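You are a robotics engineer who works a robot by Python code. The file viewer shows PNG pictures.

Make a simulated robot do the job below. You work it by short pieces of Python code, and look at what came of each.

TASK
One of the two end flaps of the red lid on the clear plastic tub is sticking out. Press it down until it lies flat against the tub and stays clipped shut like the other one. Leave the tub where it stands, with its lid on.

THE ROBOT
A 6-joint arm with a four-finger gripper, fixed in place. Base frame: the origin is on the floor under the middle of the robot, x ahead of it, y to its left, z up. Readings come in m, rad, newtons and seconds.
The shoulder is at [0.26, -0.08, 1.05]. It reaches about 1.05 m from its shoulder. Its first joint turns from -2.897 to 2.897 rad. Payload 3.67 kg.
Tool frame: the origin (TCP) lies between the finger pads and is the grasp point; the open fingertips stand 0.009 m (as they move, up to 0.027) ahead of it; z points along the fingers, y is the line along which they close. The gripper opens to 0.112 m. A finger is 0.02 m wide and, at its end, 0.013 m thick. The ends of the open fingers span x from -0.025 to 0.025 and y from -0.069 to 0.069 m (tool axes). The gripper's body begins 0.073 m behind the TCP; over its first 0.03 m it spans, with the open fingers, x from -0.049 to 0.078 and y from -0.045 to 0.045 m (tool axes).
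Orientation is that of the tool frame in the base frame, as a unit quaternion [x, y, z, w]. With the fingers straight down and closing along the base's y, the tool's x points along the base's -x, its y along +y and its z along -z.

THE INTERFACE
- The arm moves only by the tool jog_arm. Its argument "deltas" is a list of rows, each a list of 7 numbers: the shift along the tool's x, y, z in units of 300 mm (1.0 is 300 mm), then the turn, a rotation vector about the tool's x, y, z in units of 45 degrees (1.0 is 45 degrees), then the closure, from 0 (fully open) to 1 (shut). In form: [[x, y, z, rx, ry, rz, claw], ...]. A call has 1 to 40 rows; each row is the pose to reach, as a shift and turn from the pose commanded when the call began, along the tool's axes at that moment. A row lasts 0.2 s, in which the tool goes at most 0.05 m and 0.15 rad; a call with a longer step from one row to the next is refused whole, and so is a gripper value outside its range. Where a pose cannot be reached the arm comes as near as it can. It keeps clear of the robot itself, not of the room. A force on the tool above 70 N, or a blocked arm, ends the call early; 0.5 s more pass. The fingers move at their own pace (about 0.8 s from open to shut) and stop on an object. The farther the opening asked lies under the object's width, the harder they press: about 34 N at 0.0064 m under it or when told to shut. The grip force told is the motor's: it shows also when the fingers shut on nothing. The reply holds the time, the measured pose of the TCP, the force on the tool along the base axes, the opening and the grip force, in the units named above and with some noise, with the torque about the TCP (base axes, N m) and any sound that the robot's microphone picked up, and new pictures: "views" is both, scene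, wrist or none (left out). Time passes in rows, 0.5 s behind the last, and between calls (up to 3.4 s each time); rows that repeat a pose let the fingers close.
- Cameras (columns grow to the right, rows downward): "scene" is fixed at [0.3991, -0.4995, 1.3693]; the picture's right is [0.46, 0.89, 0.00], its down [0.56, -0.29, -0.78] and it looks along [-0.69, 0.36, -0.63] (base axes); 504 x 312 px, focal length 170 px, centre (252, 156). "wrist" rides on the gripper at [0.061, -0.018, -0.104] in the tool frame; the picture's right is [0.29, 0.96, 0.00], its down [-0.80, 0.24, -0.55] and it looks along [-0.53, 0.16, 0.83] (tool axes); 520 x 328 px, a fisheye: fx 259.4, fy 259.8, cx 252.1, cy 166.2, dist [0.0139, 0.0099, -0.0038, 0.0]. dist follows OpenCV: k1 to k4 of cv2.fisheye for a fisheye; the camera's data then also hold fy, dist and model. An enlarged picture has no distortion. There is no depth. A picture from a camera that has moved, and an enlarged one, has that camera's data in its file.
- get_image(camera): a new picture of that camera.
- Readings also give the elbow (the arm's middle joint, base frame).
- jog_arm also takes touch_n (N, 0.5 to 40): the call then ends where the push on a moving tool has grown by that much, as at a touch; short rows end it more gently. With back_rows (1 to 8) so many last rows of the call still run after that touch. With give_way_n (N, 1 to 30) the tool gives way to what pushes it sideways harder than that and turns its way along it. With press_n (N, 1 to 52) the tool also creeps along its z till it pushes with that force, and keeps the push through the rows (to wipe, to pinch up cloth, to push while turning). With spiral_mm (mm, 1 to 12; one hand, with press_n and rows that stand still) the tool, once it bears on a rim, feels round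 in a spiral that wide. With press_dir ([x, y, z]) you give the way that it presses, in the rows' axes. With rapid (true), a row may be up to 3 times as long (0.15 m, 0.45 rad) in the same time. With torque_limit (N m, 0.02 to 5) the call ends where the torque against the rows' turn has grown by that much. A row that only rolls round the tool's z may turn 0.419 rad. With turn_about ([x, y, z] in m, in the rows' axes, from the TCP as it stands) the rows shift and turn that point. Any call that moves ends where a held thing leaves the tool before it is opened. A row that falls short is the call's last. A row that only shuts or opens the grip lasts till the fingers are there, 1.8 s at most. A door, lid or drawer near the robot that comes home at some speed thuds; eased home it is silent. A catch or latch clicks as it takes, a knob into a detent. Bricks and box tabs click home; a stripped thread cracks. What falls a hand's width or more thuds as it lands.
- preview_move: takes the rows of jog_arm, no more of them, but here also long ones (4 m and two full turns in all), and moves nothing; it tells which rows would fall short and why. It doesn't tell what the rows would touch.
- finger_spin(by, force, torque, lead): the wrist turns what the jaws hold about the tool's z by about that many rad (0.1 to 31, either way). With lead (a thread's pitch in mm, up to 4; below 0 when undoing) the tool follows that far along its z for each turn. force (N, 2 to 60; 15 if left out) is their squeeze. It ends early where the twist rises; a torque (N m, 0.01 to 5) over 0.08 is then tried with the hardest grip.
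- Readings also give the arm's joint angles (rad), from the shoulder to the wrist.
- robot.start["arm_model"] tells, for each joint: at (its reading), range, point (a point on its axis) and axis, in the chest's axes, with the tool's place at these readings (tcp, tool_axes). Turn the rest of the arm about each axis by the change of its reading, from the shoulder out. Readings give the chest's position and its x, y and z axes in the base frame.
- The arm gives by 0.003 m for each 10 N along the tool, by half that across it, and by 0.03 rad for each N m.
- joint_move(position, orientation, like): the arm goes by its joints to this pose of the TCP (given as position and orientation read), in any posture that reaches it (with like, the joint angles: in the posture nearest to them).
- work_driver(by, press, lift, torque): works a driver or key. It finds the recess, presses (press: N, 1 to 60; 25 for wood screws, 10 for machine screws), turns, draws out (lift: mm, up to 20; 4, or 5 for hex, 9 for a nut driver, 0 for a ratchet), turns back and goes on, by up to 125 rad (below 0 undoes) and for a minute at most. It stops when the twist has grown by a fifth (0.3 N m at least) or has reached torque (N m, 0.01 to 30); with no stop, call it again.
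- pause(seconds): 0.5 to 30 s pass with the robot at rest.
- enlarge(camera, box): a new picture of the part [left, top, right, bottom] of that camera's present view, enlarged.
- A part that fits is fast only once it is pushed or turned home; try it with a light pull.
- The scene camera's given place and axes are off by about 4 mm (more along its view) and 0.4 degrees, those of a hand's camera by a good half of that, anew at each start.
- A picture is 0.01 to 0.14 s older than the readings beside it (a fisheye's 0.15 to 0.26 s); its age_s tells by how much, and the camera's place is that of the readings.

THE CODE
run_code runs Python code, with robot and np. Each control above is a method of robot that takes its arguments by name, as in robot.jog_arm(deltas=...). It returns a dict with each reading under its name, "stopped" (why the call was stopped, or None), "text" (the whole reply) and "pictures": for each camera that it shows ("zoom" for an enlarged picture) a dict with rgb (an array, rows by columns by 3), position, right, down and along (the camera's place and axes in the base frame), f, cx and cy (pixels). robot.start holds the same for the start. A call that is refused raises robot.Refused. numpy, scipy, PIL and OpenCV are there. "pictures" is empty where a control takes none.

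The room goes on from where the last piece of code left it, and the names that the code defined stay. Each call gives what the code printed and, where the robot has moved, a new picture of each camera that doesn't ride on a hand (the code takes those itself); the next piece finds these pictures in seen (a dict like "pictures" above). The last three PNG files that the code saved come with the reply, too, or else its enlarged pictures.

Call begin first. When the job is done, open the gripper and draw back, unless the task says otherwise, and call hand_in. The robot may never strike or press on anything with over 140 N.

Request:
begin()

```text
The code runs in /workdir/runs/start0.
clock: 0.0
position: [0.0009, -0.423, 1.107]
orientation: [0.0, 1.0, 0.001, -0.001]
wrist_force: [1.1, 0.0, -1.1]
torque: [-0.04, 0.03, -0.01]
gripper_width: 0.1119
grasp_force: 0.0
joint angles: [2.059, 0.063, 0.0, 1.953, 0.0, 1.126, -2.059]
elbow: [0.2276, -0.1379, 1.4703]
chest position: [0.2608, -0.0007, 1.0488]
chest axes: [[1.0, 0.0, -0.0008], [0.0, 1.0, 0.0012], [0.0008, -0.0012, 1.0]]
at 0 s; pictures: scene
```

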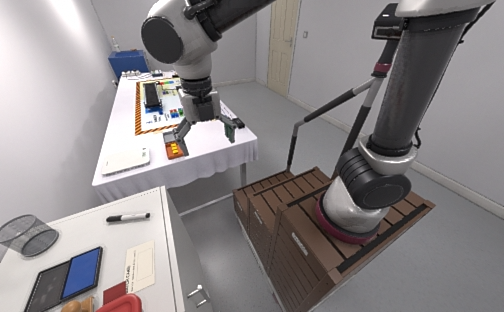

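```python
from PIL import Image
import json
print({k:(v if k!='pictures' else None) for k,v in robot.start.items()})
def save(p,name,scale=1):
    im=Image.fromarray(np.asarray(p['rgb']).astype(np.uint8))
    if scale!=1: im=im.resize((int(im.width*scale),int(im.height*scale)),Image.LANCZOS)
    im.save(name)
r=robot.get_image(camera='wrist')
p=r['pictures']['wrist']
print({k:v for k,v in p.items() if k!='rgb'})
save(p,'w.png',2)
r=robot.enlarge(camera='scene',box=[0,180,220,312])
save(r['pictures']['zoom'],'z.png')
print({k:v for k,v in r['pictures']['zoom'].items() if k!='rgb'})
```

```text
{'stopped': None, 'text': 'clock: 0.0\nposition: [0.0009, -0.423, 1.107]\norientation: [0.0, 1.0, 0.001, -0.001]\nwrist_force: [1.1, 0.0, -1.1]\ntorque: [-0.04, 0.03, -0.01]\ngripper_width: 0.1119\ngrasp_force: 0.0\njoint angles: [2.059, 0.063, 0.0, 1.953, 0.0, 1.126, -2.059]\nelbow: [0.2276, -0.1379, 1.4703]\nchest position: [0.2608, -0.0007, 1.0488]\nchest axes: [[1.0, 0.0, -0.0008], [0.0, 1.0, 0.0012], [0.0008, -0.0012, 1.0]]', 'clock': 0.0, 'position': [0.0009, -0.423, 1.107], 'orientation': [0.0, 1.0, 0.001, -0.001], 'wrist_force': [1.1, 0.0, -1.1], 'torque': [-0.04, 0.03, -0.01], 'gripper_width': 0.1119, 'grasp_force': 0.0, 'joint angles': [2.059, 0.063, 0.0, 1.953, 0.0, 1.126, -2.059], 'elbow': [0.2276, -0.1379, 1.4703], 'chest position': [0.2608, -0.0007, 1.0488], 'chest axes': [[1.0, 0.0, -0.0008], [0.0, 1.0, 0.0012], [0.0008, -0.0012, 1.0]], 'pictures': None, 'arm_model': {'at': [2.06001, 0.06283, 0.0, 1.9532, -0.00017, 1.12556, -2.06001], 'range': [[-2.86234, 2.86234], [-1.46608, 2.05949], [0.0, 0.0], [0.03491, 2.56563], [-2.86234, 2.86234], [-2.00713, 2.00713], [-3.00197, 3.00197]], 'point': [[-0.0007, -0.079, -0.1489], [-0.0009, -0.0788, 0.0011], [-0.0047, -0.0857, 0.128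], [-0.0325, -0.1371, 0.4218], [-0.0916, -0.2482, 0.4062], [-0.2609, -0.4195, 0.2961], [-0.2608, -0.4196, 0.2261]], 'axis': [[0.0008, -0.0012, -1.0], [0.8827, -0.47, 0.0013], [0.0, 0.0, 0.0], [0.8827, -0.47, 0.0013], [-0.4238, -0.7971, -0.4301], [0.8827, -0.47, 0.0012], [0.0007, -0.0012, -1.0]], 'slides': [False, False, False, False, False, False, False], 'tcp': [-0.2607, -0.4198, 0.0596], 'tool_axes': [[-1.0, 0.0, -0.0007], [0.0, 1.0, -0.0012], [0.0007, -0.0012, -1.0]]}}
{'position': array([-0.0591, -0.4395,  1.2111]), 'right': array([-0.2879,  0.9577,  0.0022]), 'down': array([0.7984, 0.2388, 0.5527]), 'along': array([ 0.5288,  0.1609, -0.8333]), 'f': 259.4, 'cx': 252.1, 'cy': 166.2, 'fy': 259.8, 'dist': array([ 0.0139,  0.0099, -0.0038,  0.    ]), 'model': 'fisheye', 'age_s': 0.182}
{'position': array([ 0.3991, -0.4995,  1.3693]), 'right': array([0.4601, 0.8879, 0.    ]), 'down': array([ 0.5594, -0.2899, -0.7765]), 'along': array([-0.6895,  0.3573, -0.6301]), 'f': 389.9, 'cx': 577.3, 'cy': -45.4, 'age_s': 0.05}
at 0 s; pictures: w.png, z.png
```

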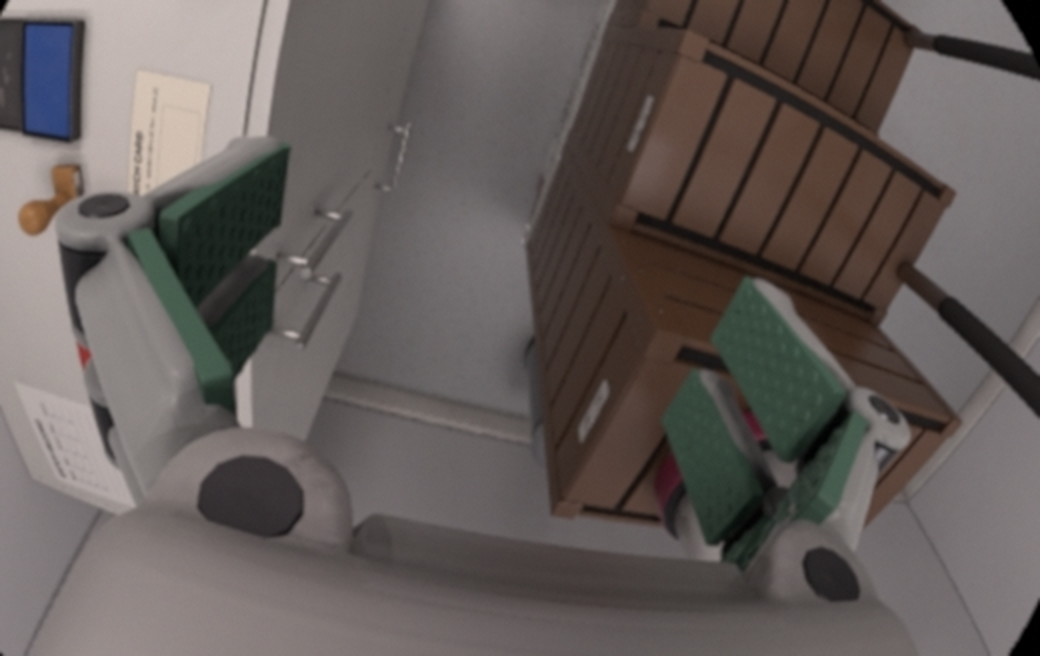

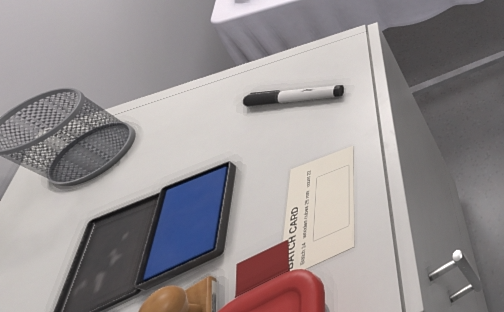

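```python
import cv2
from scipy.spatial.transform import Rotation as R
np.set_printoptions(precision=4,suppress=True)
def ray(p,u,v):
    if p.get('model')=='fisheye':
        K=np.array([[p['f'],0,p['cx']],[0,p['fy'],p['cy']],[0,0,1.]])
        x=(u-p['cx'])/p['f']; y=(v-p['cy'])/p['fy']
        td=np.hypot(x,y); th=td; k=p['dist']
        for _ in range(20):
            th=td/(1+k[0]*th**2+k[1]*th**4+k[2]*th**6+k[3]*th**8)
        s=np.sin(th)/max(td,1e-9)
        d=np.array([x*s,y*s,np.cos(th)])
    else:
        d=np.array([(u-p['cx'])/p['f'],(v-p['cy'])/p.get('fy',p['f']),1.])
    w=d[0]*np.array(p['right'])+d[1]*np.array(p['down'])+d[2]*np.array(p['along'])
    return np.array(p['position']),w/np.linalg.norm(w)
def proj(p,X):
    d=np.array(X)-np.array(p['position'])
    x,y,z=d@np.array(p['right']),d@np.array(p['down']),d@np.array(p['along'])
    if p.get('model')=='fisheye':
        r=np.hypot(x,y); th=np.arctan2(r,z); k=p['dist']
        td=th*(1+k[0]*th**2+k[1]*th**4+k[2]*th**6+k[3]*th**8)
        return np.array([p['cx']+p['f']*td*x/r,p['cy']+p['fy']*td*y/r])
    return np.array([p['cx']+p['f']*x/z,p['cy']+p.get('fy',p['f'])*y/z])
def tri(obs):
    A=np.zeros((3,3));b=np.zeros(3);rs=[]
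    for p,u,v in obs:
        o,d=ray(p,u,v);M=np.eye(3)-np.outer(d,d);A+=M;b+=M@o;rs.append((o,M))
    X=np.linalg.solve(A,b)
    return X,[round(float(np.linalg.norm(M@(X-o))),4) for o,M in rs]
def onz(p,u,v,z):
    o,d=ray(p,u,v);return o+d*(z-o[2])/d[2]
w0=p; z0=r['pictures']['zoom']
print(tri([(w0,211/2,83/2),(z0,353,146)]))
print(tri([(w0,138/2,70/2),(z0,290,168)]))
print(tri([(w0,83/2,20/2),(z0,236,163)]))
print(onz(z0,280,300,0.85))
```

```text
(array([ 0.0292, -0.6589,  0.8171]), [0.0022, 0.0022])
(array([ 0.0256, -0.7332,  0.821 ]), [0.003, 0.003])
(array([-0.0141, -0.7982,  0.8234]), [0.0015, 0.0015])
[ 0.1845 -0.7267  0.85  ]
at 0 s; pictures: none, as the robot has not moved
```

```python
state={'r':robot.start}
def pose():
    r=state['r'];return np.array(r['position']),R.from_quat(r['orientation'])
def brief(r):
    print('t',r['clock'],'pos',r['position'],'q',r['orientation'],'F',r['wrist_force'],'T',r['torque'],'w',r['gripper_width'],'g',r['grasp_force'],'stop',r['stopped'])
    for l in r['text'].split('\n'):
        if l.split(':')[0] not in ('clock','position','orientation','wrist_force','torque','gripper_width','grasp_force','elbow','chest position','chest axes'): print('   ',l)
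claw=[0.0]
def mkrows(P,Rt=None,step=0.03,astep=0.1,c=None,hold=0):
    p0,R0=pose()
    if Rt is None: Rt=R0
    if c is None: c=claw[0]
    d=R0.inv().apply(np.array(P)-p0); rv=(R0.inv()*Rt).as_rotvec()
    n=int(max(1,np.ceil(np.linalg.norm(d)/step),np.ceil(np.linalg.norm(rv)/astep)))
    rows=[list(d*(i/n)/0.3)+list(rv*(i/n)/(np.pi/4))+[c] for i in range(1,n+1)]
    rows+= [rows[-1]]*hold
    return [[float(x) for x in q] for q in rows]
def move(P,Rt=None,step=0.03,astep=0.1,c=None,hold=0,**kw):
    rows=mkrows(P,Rt,step,astep,c,hold)
    if c is not None: claw[0]=c
    r=robot.jog_arm(deltas=rows,**kw); state['r']=r; brief(r); return r
def wrist(name=None,scale=2):
    p=robot.get_image(camera='wrist')['pictures']['wrist']
    if name: save(p,name,scale)
    return p
def zoom(cam,box,name=None,scale=2):
    p=robot.enlarge(camera=cam,box=[int(b) for b in box])['pictures']['zoom']
    if name: save(p,name,scale)
    return p
Rdown=R.from_quat([0,1,0,0])
print(robot.preview_move(deltas=mkrows([0.12,-0.72,1.09],Rdown))['text'])
r=move([0.12,-0.72,1.09],Rdown)
w1=wrist('w.png')
```

```text
every row is in reach
t 3.4 pos [0.1206, -0.7196, 1.0936] q [0.0, 1.0, 0.001, -0.001] F [0.8, -0.8, -0.2] T [0.02, 0.02, 0.0] w 0.1119 g 0.0 stop None
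    joint angles: [1.682, 0.604, 0.0, 1.19, -0.002, 1.347, -1.682]
    joints allow a turn about the tool's z of: [4.538, -1.222]
at 3 s; pictures: scene, w.png
```

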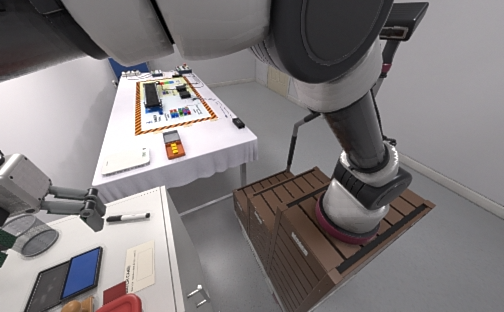

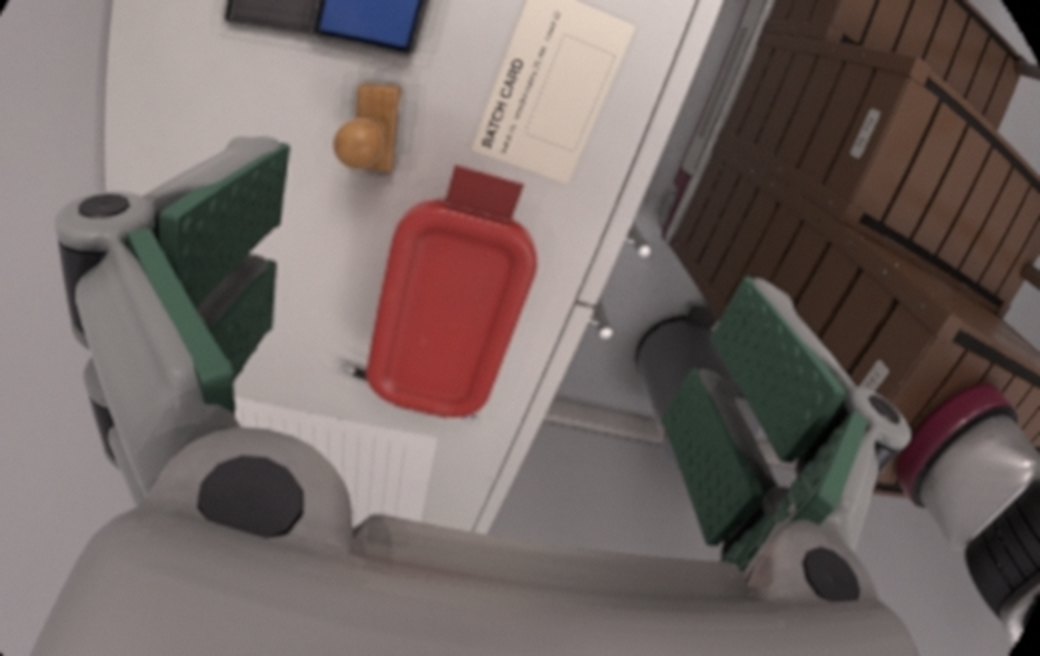

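```python
z1=zoom('wrist',[150,60,310,220],'z1.png')
print({k:v for k,v in z1.items() if k!='rgb'},z1['rgb'].shape)
zs=zoom('scene',[80,262,164,312],'zs.png')
print({k:v for k,v in zs.items() if k!='rgb'},zs['rgb'].shape)
```

```text
{'position': array([ 0.0587, -0.7379,  1.1962]), 'right': array([-0.2897,  0.9571,  0.0022]), 'down': array([0.7977, 0.2402, 0.5532]), 'along': array([ 0.529,  0.162, -0.833]), 'f': 765.6, 'cx': 336.1, 'cy': 349.6, 'age_s': 0.177} (520, 520, 3)
{'position': array([ 0.3991, -0.4995,  1.3693]), 'right': array([0.4601, 0.8879, 0.    ]), 'down': array([ 0.5594, -0.2899, -0.7765]), 'along': array([-0.6895,  0.3573, -0.6301]), 'f': 1021.3, 'cx': 1032.0, 'cy': -624.0, 'age_s': 0.045} (312, 504, 3)
at 3 s; pictures: z1.png, zs.png
```

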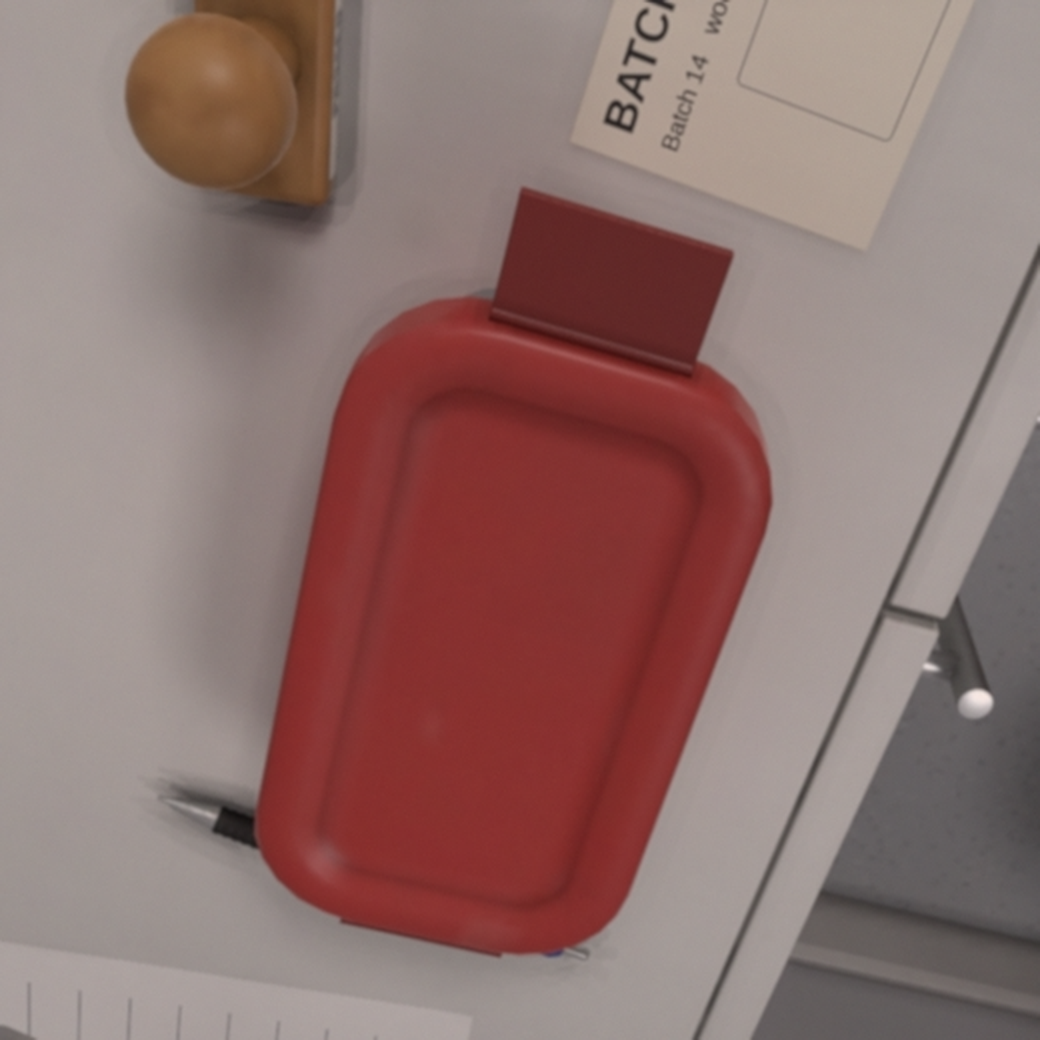

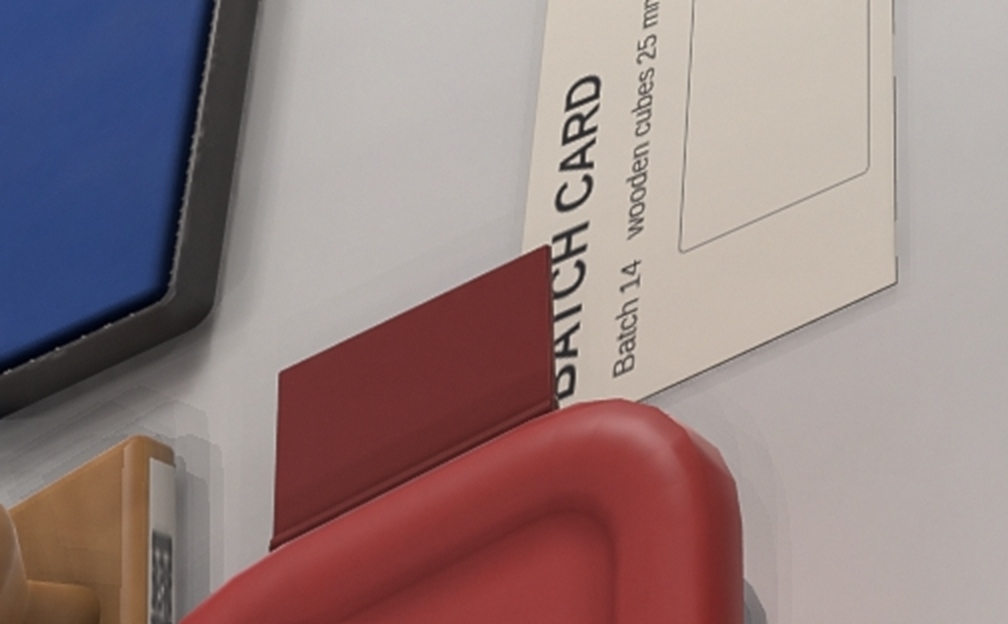

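```python
for n,a,b in [('tipL',(522,187),(279,373)),('tipR',(733,252),(549,244)),('hingeL',(490,318),(271,547)),('hingeR',(694,373),(557,407)),('card',(865,250),(897,283))]:
    print(n,tri([(z1,a[0]/2,a[1]/2),(zs,b[0]/2,b[1]/2)]))
r=move([0.0,-0.72,1.0],Rdown)
w2=wrist('w.png')
```

```text
tipL (array([ 0.1484, -0.745 ,  0.8903]), [0.0041, 0.0041])
tipR (array([ 0.1484, -0.7012,  0.8908]), [0.0039, 0.0039])
hingeL (array([ 0.1767, -0.7446,  0.8876]), [0.0035, 0.0035])
hingeR (array([ 0.1765, -0.7004,  0.8866]), [0.0038, 0.0038])
card (array([ 0.1574, -0.6616,  0.8246]), [0.0036, 0.0036])
t 5.5 pos [-0.0006, -0.7183, 0.9981] q [-0.001, 1.0, -0.003, 0.003] F [0.5, -0.7, 0.2] T [0.01, -0.04, 0.04] w 0.1119 g 0.0 stop None
    joint angles: [1.862, 0.747, 0.0, 1.187, 0.009, 1.201, -1.866]
    joints allow a turn about the tool's z of: [4.887, -1.047]
at 6 s; pictures: scene, w.png
```

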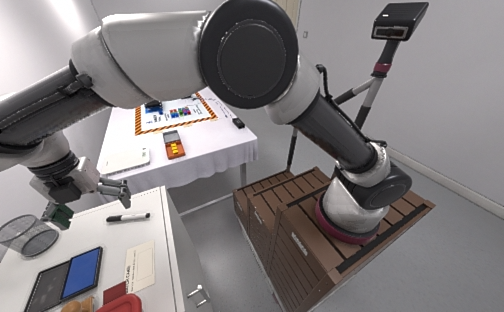

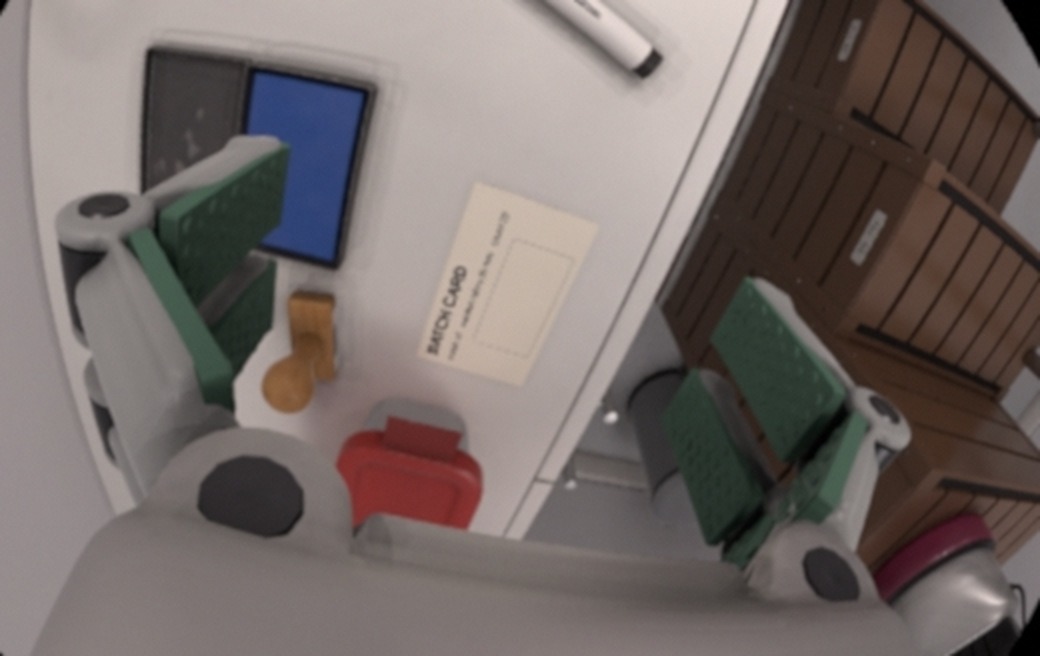

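```python
z2=zoom('wrist',[160,180,250,270],'z2.png')
```

```text
at 6 s; pictures: z2.png
```

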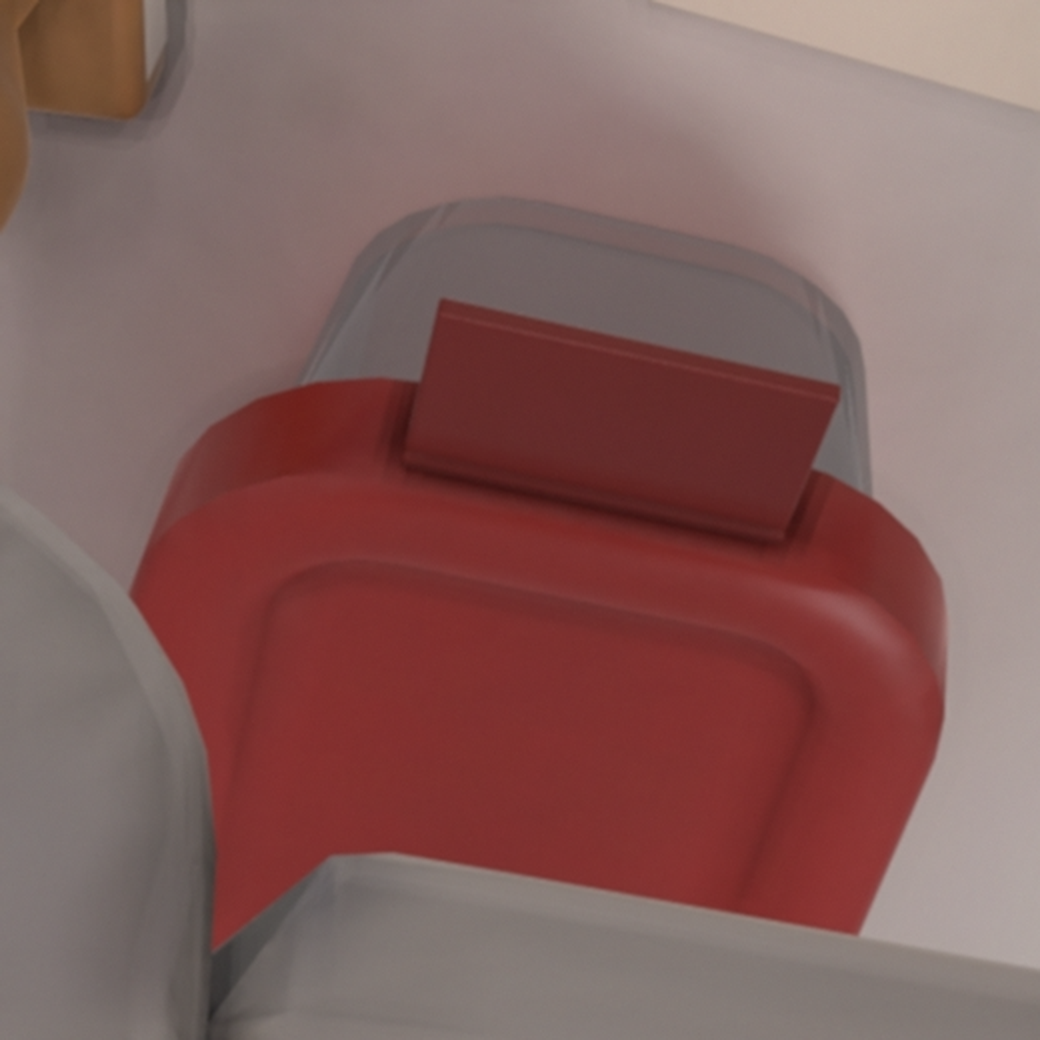

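```python
for n,a,b,c in [('tipL',(522,189),(279,373),(441,314)),('tipR',(733,254),(549,244),(838,399)),('hingeL',(490,316),(271,545),(404,459)),('hingeR',(694,371),(557,405),(784,538))]:
    print(n,tri([(z1,a[0]/2,a[1]/2),(z2,c[0]/2,c[1]/2)]),tri([(z1,a[0]/2,a[1]/2),(zs,b[0]/2,b[1]/2),(z2,c[0]/2,c[1]/2)]))
for u,v in [(341,921),(501,955),(333,420),(258,820),(772,500),(630,890),(420,925),(590,335)]:
    print((u,v),onz(z1,u/2,v/2,0.885))
for u,v in [(520,197),(740,245),(360,255),(860,340)]:
    print((u,v),onz(z2,u/2,v/2,0.82))
print('card',tri([(w1,567/2,183/2),(w2,521/2,386/2)]),tri([(w1,636/2,28/2),(w2,599/2,225/2)]))
print('stamp ball',tri([(w1,360/2,143/2),(w2,288/2,385/2)]))
```

```text
tipL (array([ 0.1444, -0.7416,  0.8972]), [0.0002, 0.0002]) (array([ 0.1489, -0.7436,  0.8922]), [0.0037, 0.0047, 0.0017])
tipR (array([ 0.1448, -0.6989,  0.8965]), [0.0003, 0.0003]) (array([ 0.1487, -0.7001,  0.8923]), [0.0033, 0.0045, 0.0016])
hingeL (array([ 0.1726, -0.742 ,  0.8919]), [0.0003, 0.0003]) (array([ 0.1765, -0.7438,  0.8883]), [0.0031, 0.0041, 0.0014])
hingeR (array([ 0.1715, -0.6987,  0.8928]), [0.0003, 0.0003]) (array([ 0.1763, -0.6996,  0.8879]), [0.0034, 0.0042, 0.0014])
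(341, 921) [ 0.3508 -0.7421  0.885 ]
(501, 955) [ 0.3505 -0.6979  0.885 ]
(333, 420) [ 0.2078 -0.7691  0.885 ]
(258, 820) [ 0.3228 -0.7686  0.885 ]
(772, 500) [ 0.1985 -0.6715  0.885 ]
(630, 890) [ 0.3179 -0.6705  0.885 ]
(420, 925) [ 0.3461 -0.7214  0.885 ]
(590, 335) [ 0.1732 -0.7206  0.885 ]
(520, 197) [ 0.1964 -0.7374  0.82  ]
(740, 245) [ 0.196  -0.7063  0.82  ]
(360, 255) [ 0.2136 -0.7571  0.82  ]
(860, 340) [ 0.2087 -0.6857  0.82  ]
card (array([ 0.1528, -0.6608,  0.8297]), [0.0002, 0.0002]) (array([ 0.0299, -0.6523,  0.825 ]), [0.0006, 0.0006])
stamp ball (array([ 0.1477, -0.8025,  0.8879]), [0.0008, 0.0008])
at 6 s; pictures: none, as the robot has not moved
```

```python
def ori(theta=0,phi=0):
    # tool x -> +y base, tool y -> +x base; theta tilts fingers toward +x, phi tilts them toward -y
    M=np.array([[0,1,0],[1,0,0],[0,0,-1.]]).T
    return R.from_rotvec([-np.radians(phi),0,0])*R.from_rotvec([0,-np.radians(theta),0])*R.from_matrix(M)
print(ori(30,0).as_matrix(),ori(0,30).as_matrix())
r=move([0.15,-0.64,1.03],ori(0,0))
print(robot.preview_move(deltas=mkrows([0.23,-0.60,0.92],ori(0,35)))['text'])
w3=wrist('w.png')
```

```text
[[ 0.     0.866  0.5  ]
 [ 1.     0.     0.   ]
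 [ 0.     0.5   -0.866]] [[ 0.     1.     0.   ]
 [ 0.866  0.    -0.5  ]
 [-0.5    0.    -0.866]]
t 9.1 pos [0.1514, -0.6417, 1.0308] q [0.708, 0.707, -0.002, 0.0] F [0.0, -0.4, 0.5] T [-0.03, 0.0, 0.03] w 0.1119 g 0.0 stop None
    joint angles: [1.644, 0.438, 0.0, 1.641, -0.003, 1.058, -0.07]
    joints allow a turn about the tool's z of: [2.967, -2.793]
every row is in reach
at 9 s; pictures: scene, w.png
```

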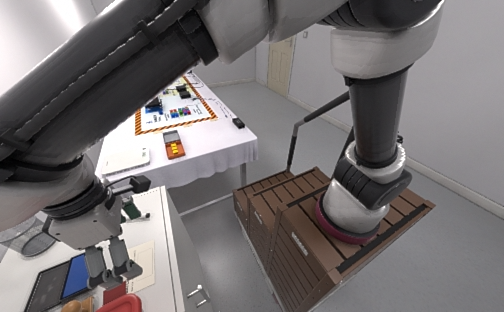

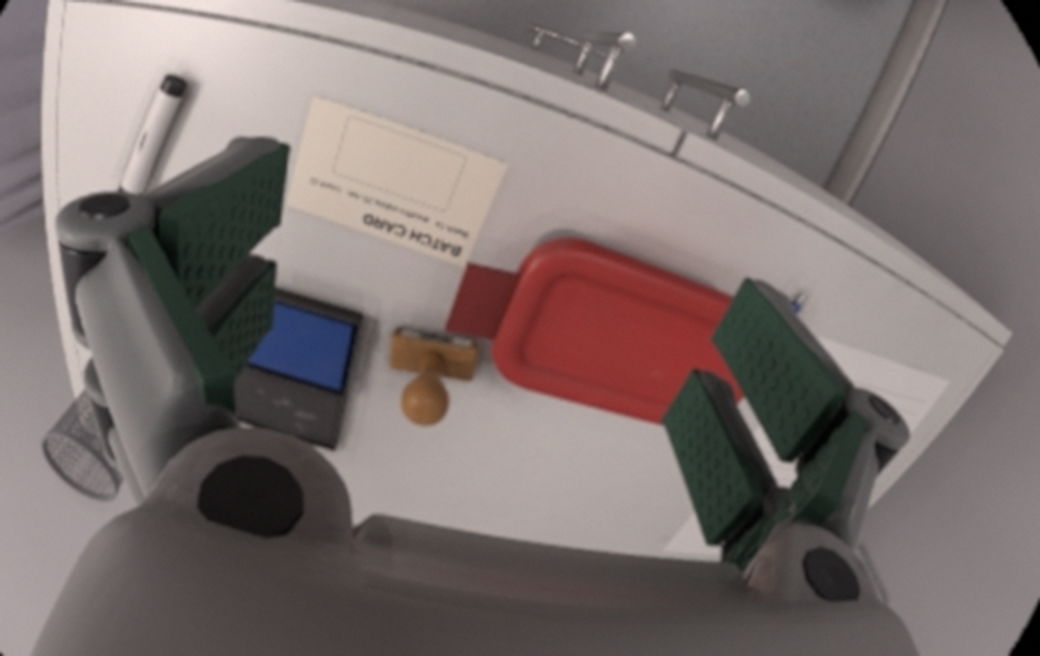

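```python
r=move([0.24,-0.60,0.98],ori(0,35))
r=move([0.24,-0.60,0.905],ori(0,38))
w4=wrist('w.png')
```

```text
t 11.3 pos [0.2275, -0.6029, 0.986] q [0.684, 0.68, -0.187, 0.187] F [0.7, 0.0, -0.6] T [0.0, 0.06, 0.0] w 0.1119 g 0.2 stop None
    joint angles: [1.499, 0.199, 0.0, 2.335, -0.482, 0.08, 0.548]
    out of reach, approached as far as the arm can: row 7 (row 7: the arm can't take that pose from this posture; short by 0.012 m and 0.07 rad)
    joints allow a turn about the tool's z of: [2.618, -4.538]
t 12.0 pos [0.2288, -0.6027, 0.9828] q [0.681, 0.682, -0.187, 0.192] F [0.2, 0.5, 0.5] T [-0.03, -0.02, 0.01] w 0.1119 g 0.1 stop None
    joint angles: [1.508, 0.202, 0.0, 2.353, -0.541, 0.049, 0.593]
    out of reach, approached as far as the arm can: row 1 (row 1: the arm can't take that pose from this posture; short by 0.025 m and 0.035 rad)
    joints allow a turn about the tool's z of: [2.618, -4.363]
at 12 s; pictures: scene, w.png
```

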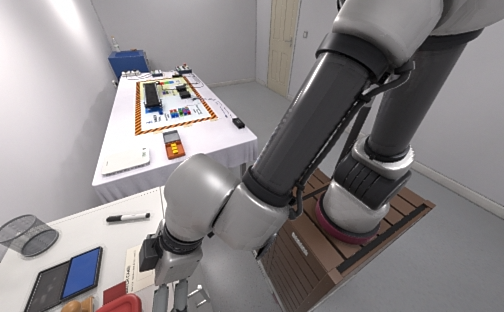

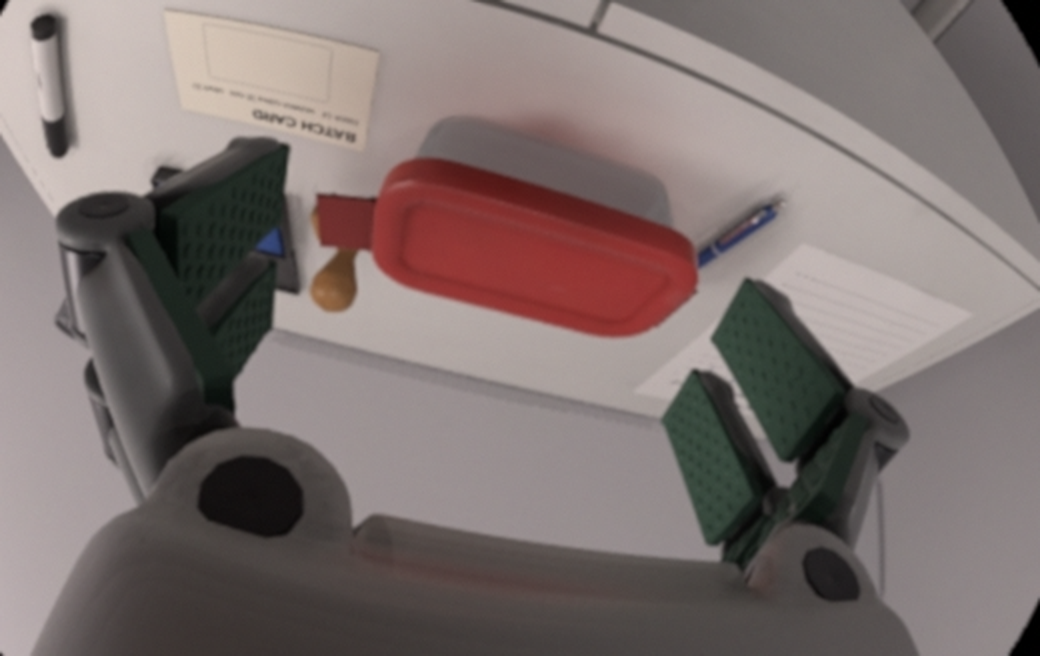

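```python
z4=zoom('wrist',[140,40,370,185],'z4.png')
z4b=zoom('wrist',[150,55,250,155],'z4b.png')
```

```text
at 12 s; pictures: z4.png, z4b.png
```

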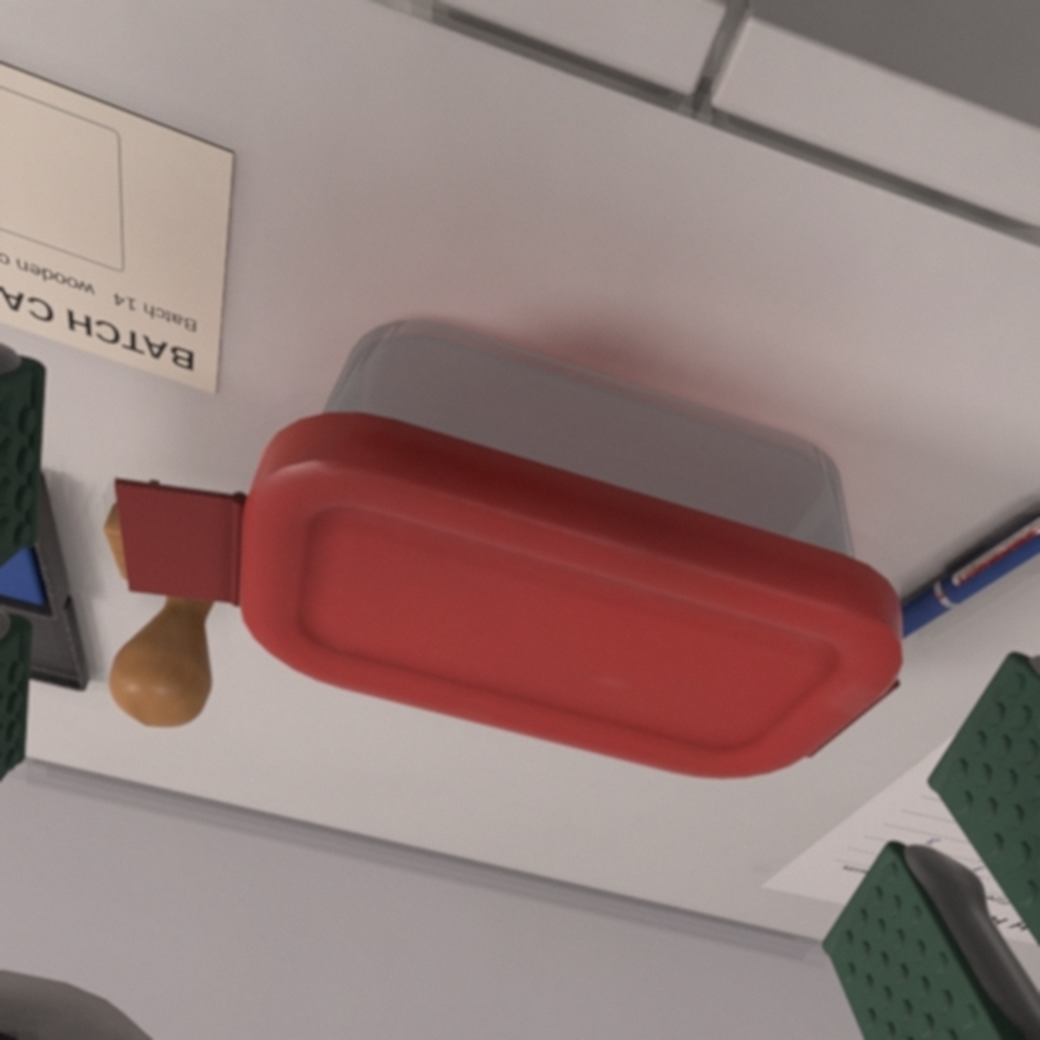

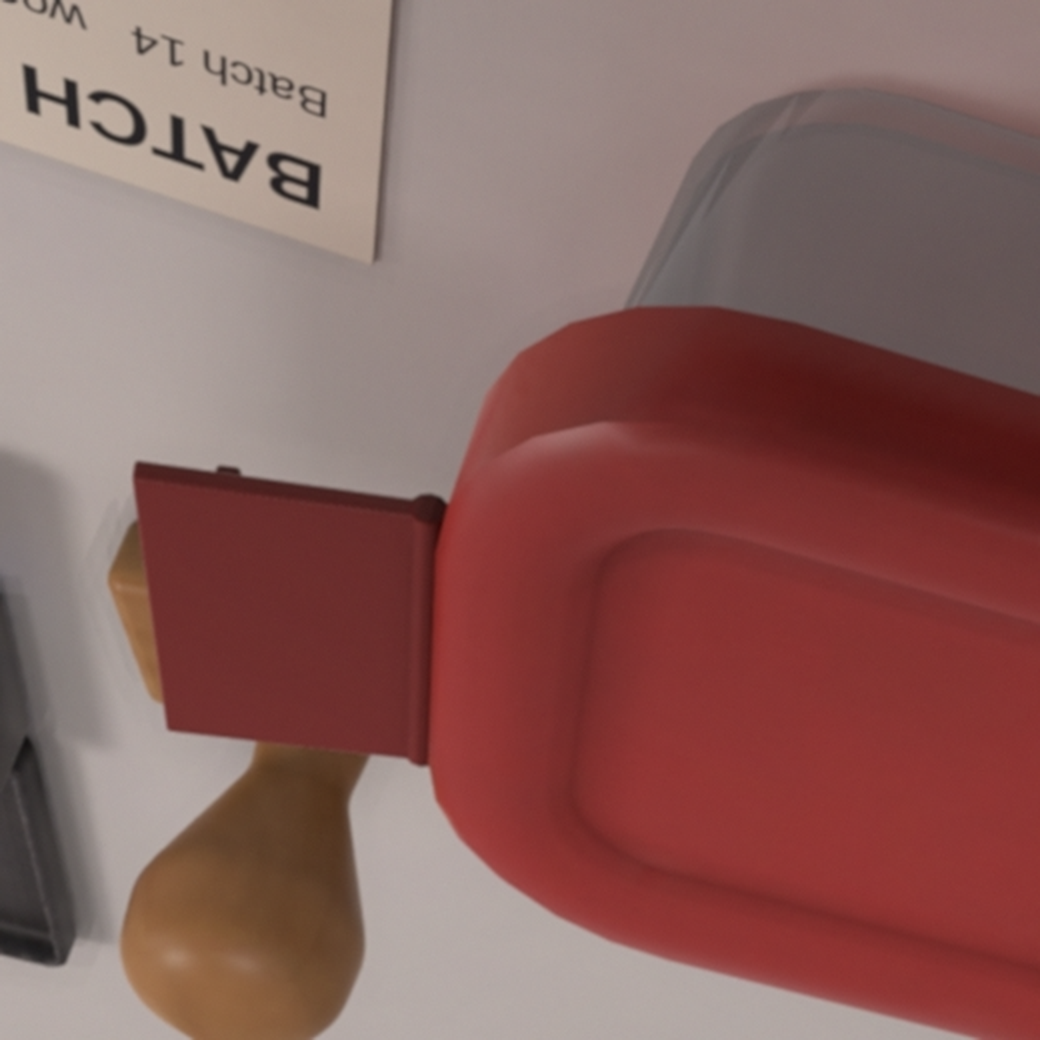

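```python
for n,a,c,d in [('tipL',(522,189),(441,314),(168,729)),('tipR',(733,254),(838,399),(135,477)),('hingeL',(490,316),(404,459),(420,757)),('hingeR',(694,371),(784,538),(428,508))]:
    print(n,tri([(z1,a[0]/2,a[1]/2),(z2,c[0]/2,c[1]/2),(z4b,d[0]/2,d[1]/2)]))
print('far hinge',tri([(z1,341/2,919/2),(z4,808/2,755/2)]),tri([(z1,501/2,953/2),(z4,897/2,683/2)]))
print('card',tri([(z1,865/2,250/2),(z4,235/2,152/2)]),tri([(z1,571/2,141/2),(z4,216/2,393/2)]))
r=move([0.17,-0.64,1.02],ori(0,0))
r=move([0.20,-0.72,1.0],ori(0,0))
pics={}
for c in (0.3,0.6,1.0):
    r=move(pose()[0],None,c=c,hold=3)
    pics[c]=wrist('c%d.png'%(c*10))
```

```text
tipL (array([ 0.1463, -0.7416,  0.894 ]), [0.0009, 0.001, 0.0005])
tipR (array([ 0.1465, -0.6983,  0.8933]), [0.0007, 0.0012, 0.0007])
hingeL (array([ 0.1741, -0.7418,  0.8893]), [0.0004, 0.0011, 0.0008])
hingeR (array([ 0.174 , -0.6977,  0.8883]), [0.0008, 0.0018, 0.0012])
far hinge (array([ 0.3472, -0.7422,  0.8882]), [0.0, 0.0]) (array([ 0.3484, -0.6983,  0.8864]), [0.0001, 0.0001])
card (array([ 0.1554, -0.6586,  0.824 ]), [0.0, 0.0]) (array([ 0.1512, -0.734 ,  0.8257]), [0.0003, 0.0003])
t 13.7 pos [0.1699, -0.6402, 1.0216] q [0.705, 0.709, 0.0, 0.001] F [-0.2, -0.7, -0.5] T [0.0, -0.01, -0.02] w 0.1119 g 0.1 stop None
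    joint angles: [1.613, 0.442, 0.0, 1.663, 0.002, 1.033, -0.045]
    joints allow a turn about the tool's z of: [2.967, -2.967]
t 15.0 pos [0.1996, -0.7201, 0.9989] q [0.71, 0.704, -0.004, -0.003] F [0.1, -0.7, 0.4] T [-0.02, 0.02, 0.0] w 0.1119 g 0.1 stop None
    joint angles: [1.557, 0.628, 0.0, 1.407, -0.007, 1.105, 0.023]
    joints allow a turn about the tool's z of: [2.967, -2.967]
t 16.5 pos [0.1982, -0.7192, 0.9996] q [0.709, 0.705, -0.001, 0.001] F [0.5, -0.6, 0.1] T [0.02, 0.04, -0.01] w 0.0781 g 0.0 stop None
    mean force: [0.03, -0.03, 0.03]
    joint angles: [1.56, 0.627, 0.0, 1.407, 0.0, 1.103, 0.016]
    joints allow a turn about the tool's z of: [2.967, -2.967]
t 18.1 pos [0.1992, -0.7203, 0.9995] q [0.709, 0.705, -0.002, 0.001] F [0.4, -0.8, 0.9] T [-0.01, 0.0, -0.01] w 0.045 g 0.0 stop None
    mean force: [0.16, -0.02, 0.11]
    joint angles: [1.56, 0.628, 0.0, 1.403, 0.0, 1.105, 0.017]
    joints allow a turn about the tool's z of: [2.967, -2.967]
t 19.7 pos [0.1982, -0.7199, 0.9987] q [0.71, 0.705, -0.001, -0.001] F [0.2, 0.4, 0.3] T [0.03, 0.04, -0.01] w 0.0001 g 25.1 stop None
    mean force: [-0.06, 0.05, -0.06]
    joint angles: [1.56, 0.628, 0.0, 1.403, -0.003, 1.107, 0.019]
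    joints allow a turn about the tool's z of: [2.967, -2.967]
at 20 s; pictures: scene, c3.png, c6.png, c10.png
```

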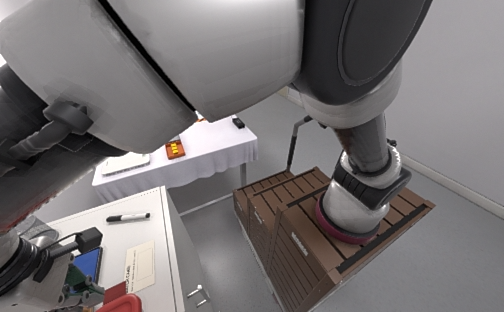

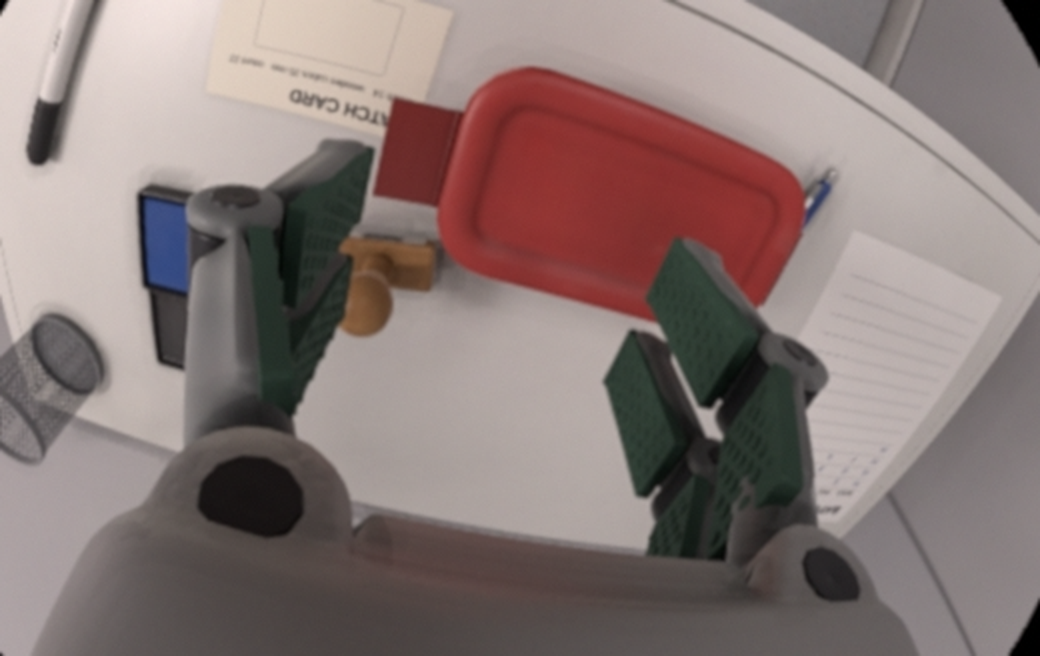

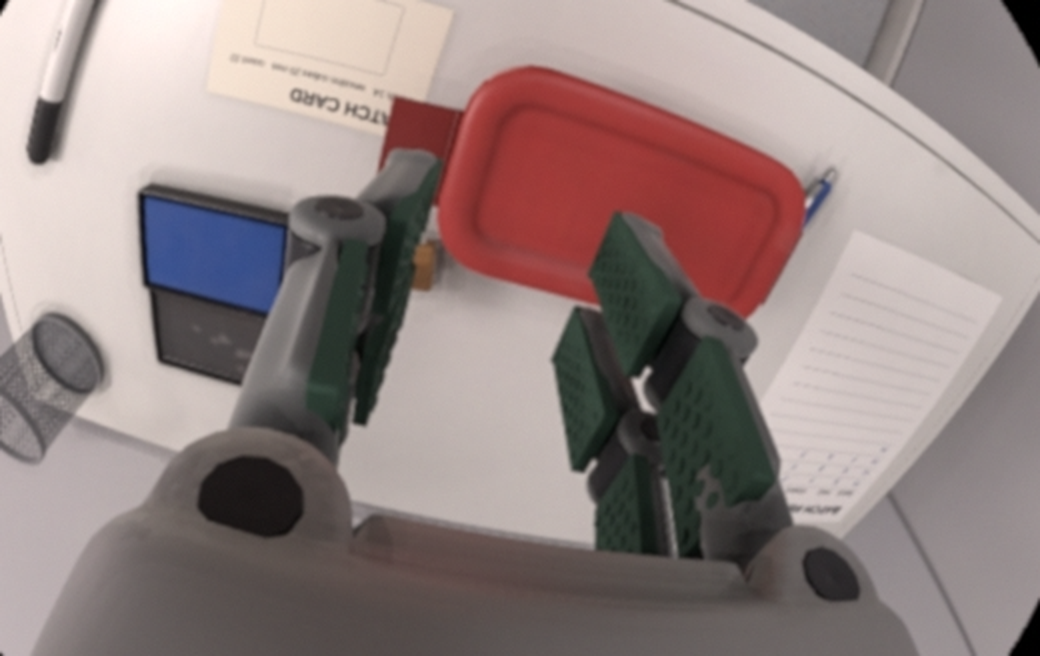

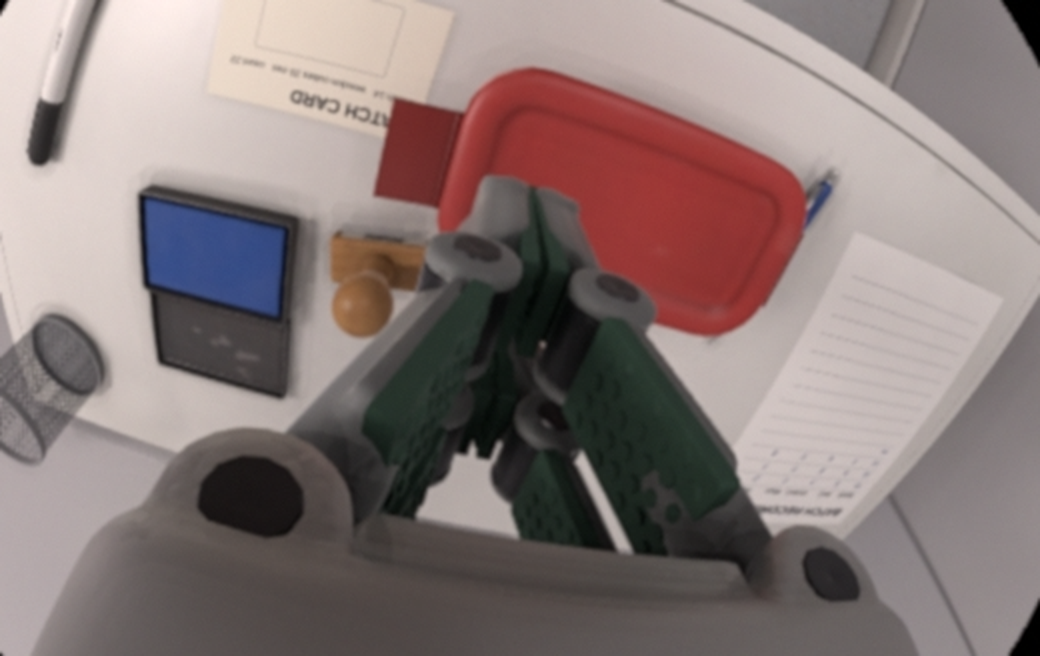

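```python
p0,R0=pose()
pc=pics[1.0]
camT=dict(pc); camT['position']=np.array([0.061,-0.018,-0.104])
for k in ('right','down','along'): camT[k]=R0.inv().apply(pc[k])
print(R0.inv().apply(pc['position']-p0),camT['right'],camT['down'],camT['along'])
def ony(u,v,y):
    o,d=ray(camT,u/2,v/2);return o+d*(y-o[1])/d[1]
def onx(u,v,x):
    o,d=ray(camT,u/2,v/2);return o+d*(x-o[0])/d[0]
for w,B,A in [(0.112,[(747,279),(712,340),(694,371),(663,419)],[(289,146),(281,224),(275,262)]),(0.078,[(678,239),(646,298),(632,332),(604,381)],[(373,149)]),(0.045,[(617,213),(588,274),(577,309),(553,360)],[(441,160)]),(0.0,[(533,188)],[])]:
    print(w,'B',[ony(u,v,w/2) for u,v in B],'A',[ony(u,v,-w/2) for u,v in A])
    print('    x=.025',onx(*B[0],0.025),[onx(*a,0.025) for a in A[:1]])
```

```text
[ 0.0614 -0.0186 -0.104 ] [0.2904 0.9569 0.0013] [-0.7955  0.2422 -0.5554] [-0.5318  0.1603  0.8316]
0.112 B [array([0.0254, 0.056 , 0.0032]), array([0.0061, 0.056 , 0.0033]), array([-0.0044,  0.056 ,  0.003 ]), array([-0.0232,  0.056 ,  0.0034])] A [array([ 0.0257, -0.056 ,  0.0025]), array([ 0.0063, -0.056 ,  0.0033]), array([-0.003 , -0.056 ,  0.0014])]
    x=.025 [0.025  0.0568 0.0044] [array([ 0.025 , -0.0567,  0.0044])]
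0.078 B [array([0.0256, 0.039 , 0.0144]), array([0.0062, 0.039 , 0.0163]), array([-0.0042,  0.039 ,  0.0145]), array([-0.0238,  0.039 ,  0.016 ])] A [array([ 0.0263, -0.039 ,  0.012 ])]
    x=.025 [0.025  0.04   0.0165] [array([ 0.025 , -0.0398,  0.0163])]
0.045 B [array([0.0256, 0.0225, 0.0188]), array([0.0059, 0.0225, 0.0213]), array([-0.0037,  0.0225,  0.018 ]), array([-0.023 ,  0.0225,  0.0192])] A [array([ 0.0315, -0.0225, -0.0012])]
    x=.025 [0.025  0.0232 0.0209] [array([ 0.025 , -0.0235,  0.0214])]
0.0 B [array([0.0254, 0.    , 0.0183])] A []
    x=.025 [0.025  0.0002 0.0196] []
at 20 s; pictures: none, as the robot has not moved
```

```python
def tipz(w): return 0.004+np.sqrt(0.06**2-(w/2-0.012)**2)-0.0408
def tips(r=None):
    r=r or state['r'];p=np.array(r['position']);Rr=R.from_quat(r['orientation']);w=r['gripper_width']
    return p+Rr.apply([0,-w/2,tipz(w)]),p+Rr.apply([0,w/2,tipz(w)])
def tcp_for(B,th,w): return np.array(B)-ori(th).apply([0,w/2,tipz(w)])
W=0.068
for th in (0,15,30,40):
    print(th,robot.preview_move(deltas=mkrows(tcp_for([0.226,-0.72,0.885],th,W),ori(th)))['text'])
r=move(tcp_for([0.226,-0.72,0.94],0,W),ori(0),c=1-W/0.112,step=0.015,hold=2)
r=move(tcp_for([0.226,-0.72,0.912],0,W),ori(0),step=0.005,hold=2,touch_n=3)
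print(tips())
w5=wrist('w.png')
z5=zoom('wrist',[140,60,360,220],'z.png')
```

```text
0 every row is in reach
15 every row is in reach
30 every row is in reach
40 every row is in reach
t 20.8 pos [0.1925, -0.7199, 0.9582] q [0.707, 0.707, -0.002, -0.001] F [0.2, -0.2, -1.0] T [0.01, 0.0, -0.01] w 0.0676 g 0.0 stop None
    mean force: [-0.31, -0.03, -0.35]
    joint angles: [1.567, 0.668, 0.0, 1.449, -0.002, 1.023, 0.005]
    joints allow a turn about the tool's z of: [2.967, -2.967]
t 22.6 pos [0.1925, -0.7203, 0.9313] q [0.707, 0.707, 0.0, 0.001] F [-0.2, -0.1, -0.4] T [0.02, 0.02, -0.01] w 0.0676 g 0.0 stop None
    mean force: [-0.41, -0.71, 0.05]
    joint angles: [1.573, 0.7, 0.0, 1.468, 0.007, 0.969, -0.005]
    joints allow a turn about the tool's z of: [2.967, -2.967]
(array([ 0.1587, -0.7203,  0.9122]), array([ 0.2263, -0.7203,  0.9122]))
at 23 s; pictures: scene, w.png, z.png
```

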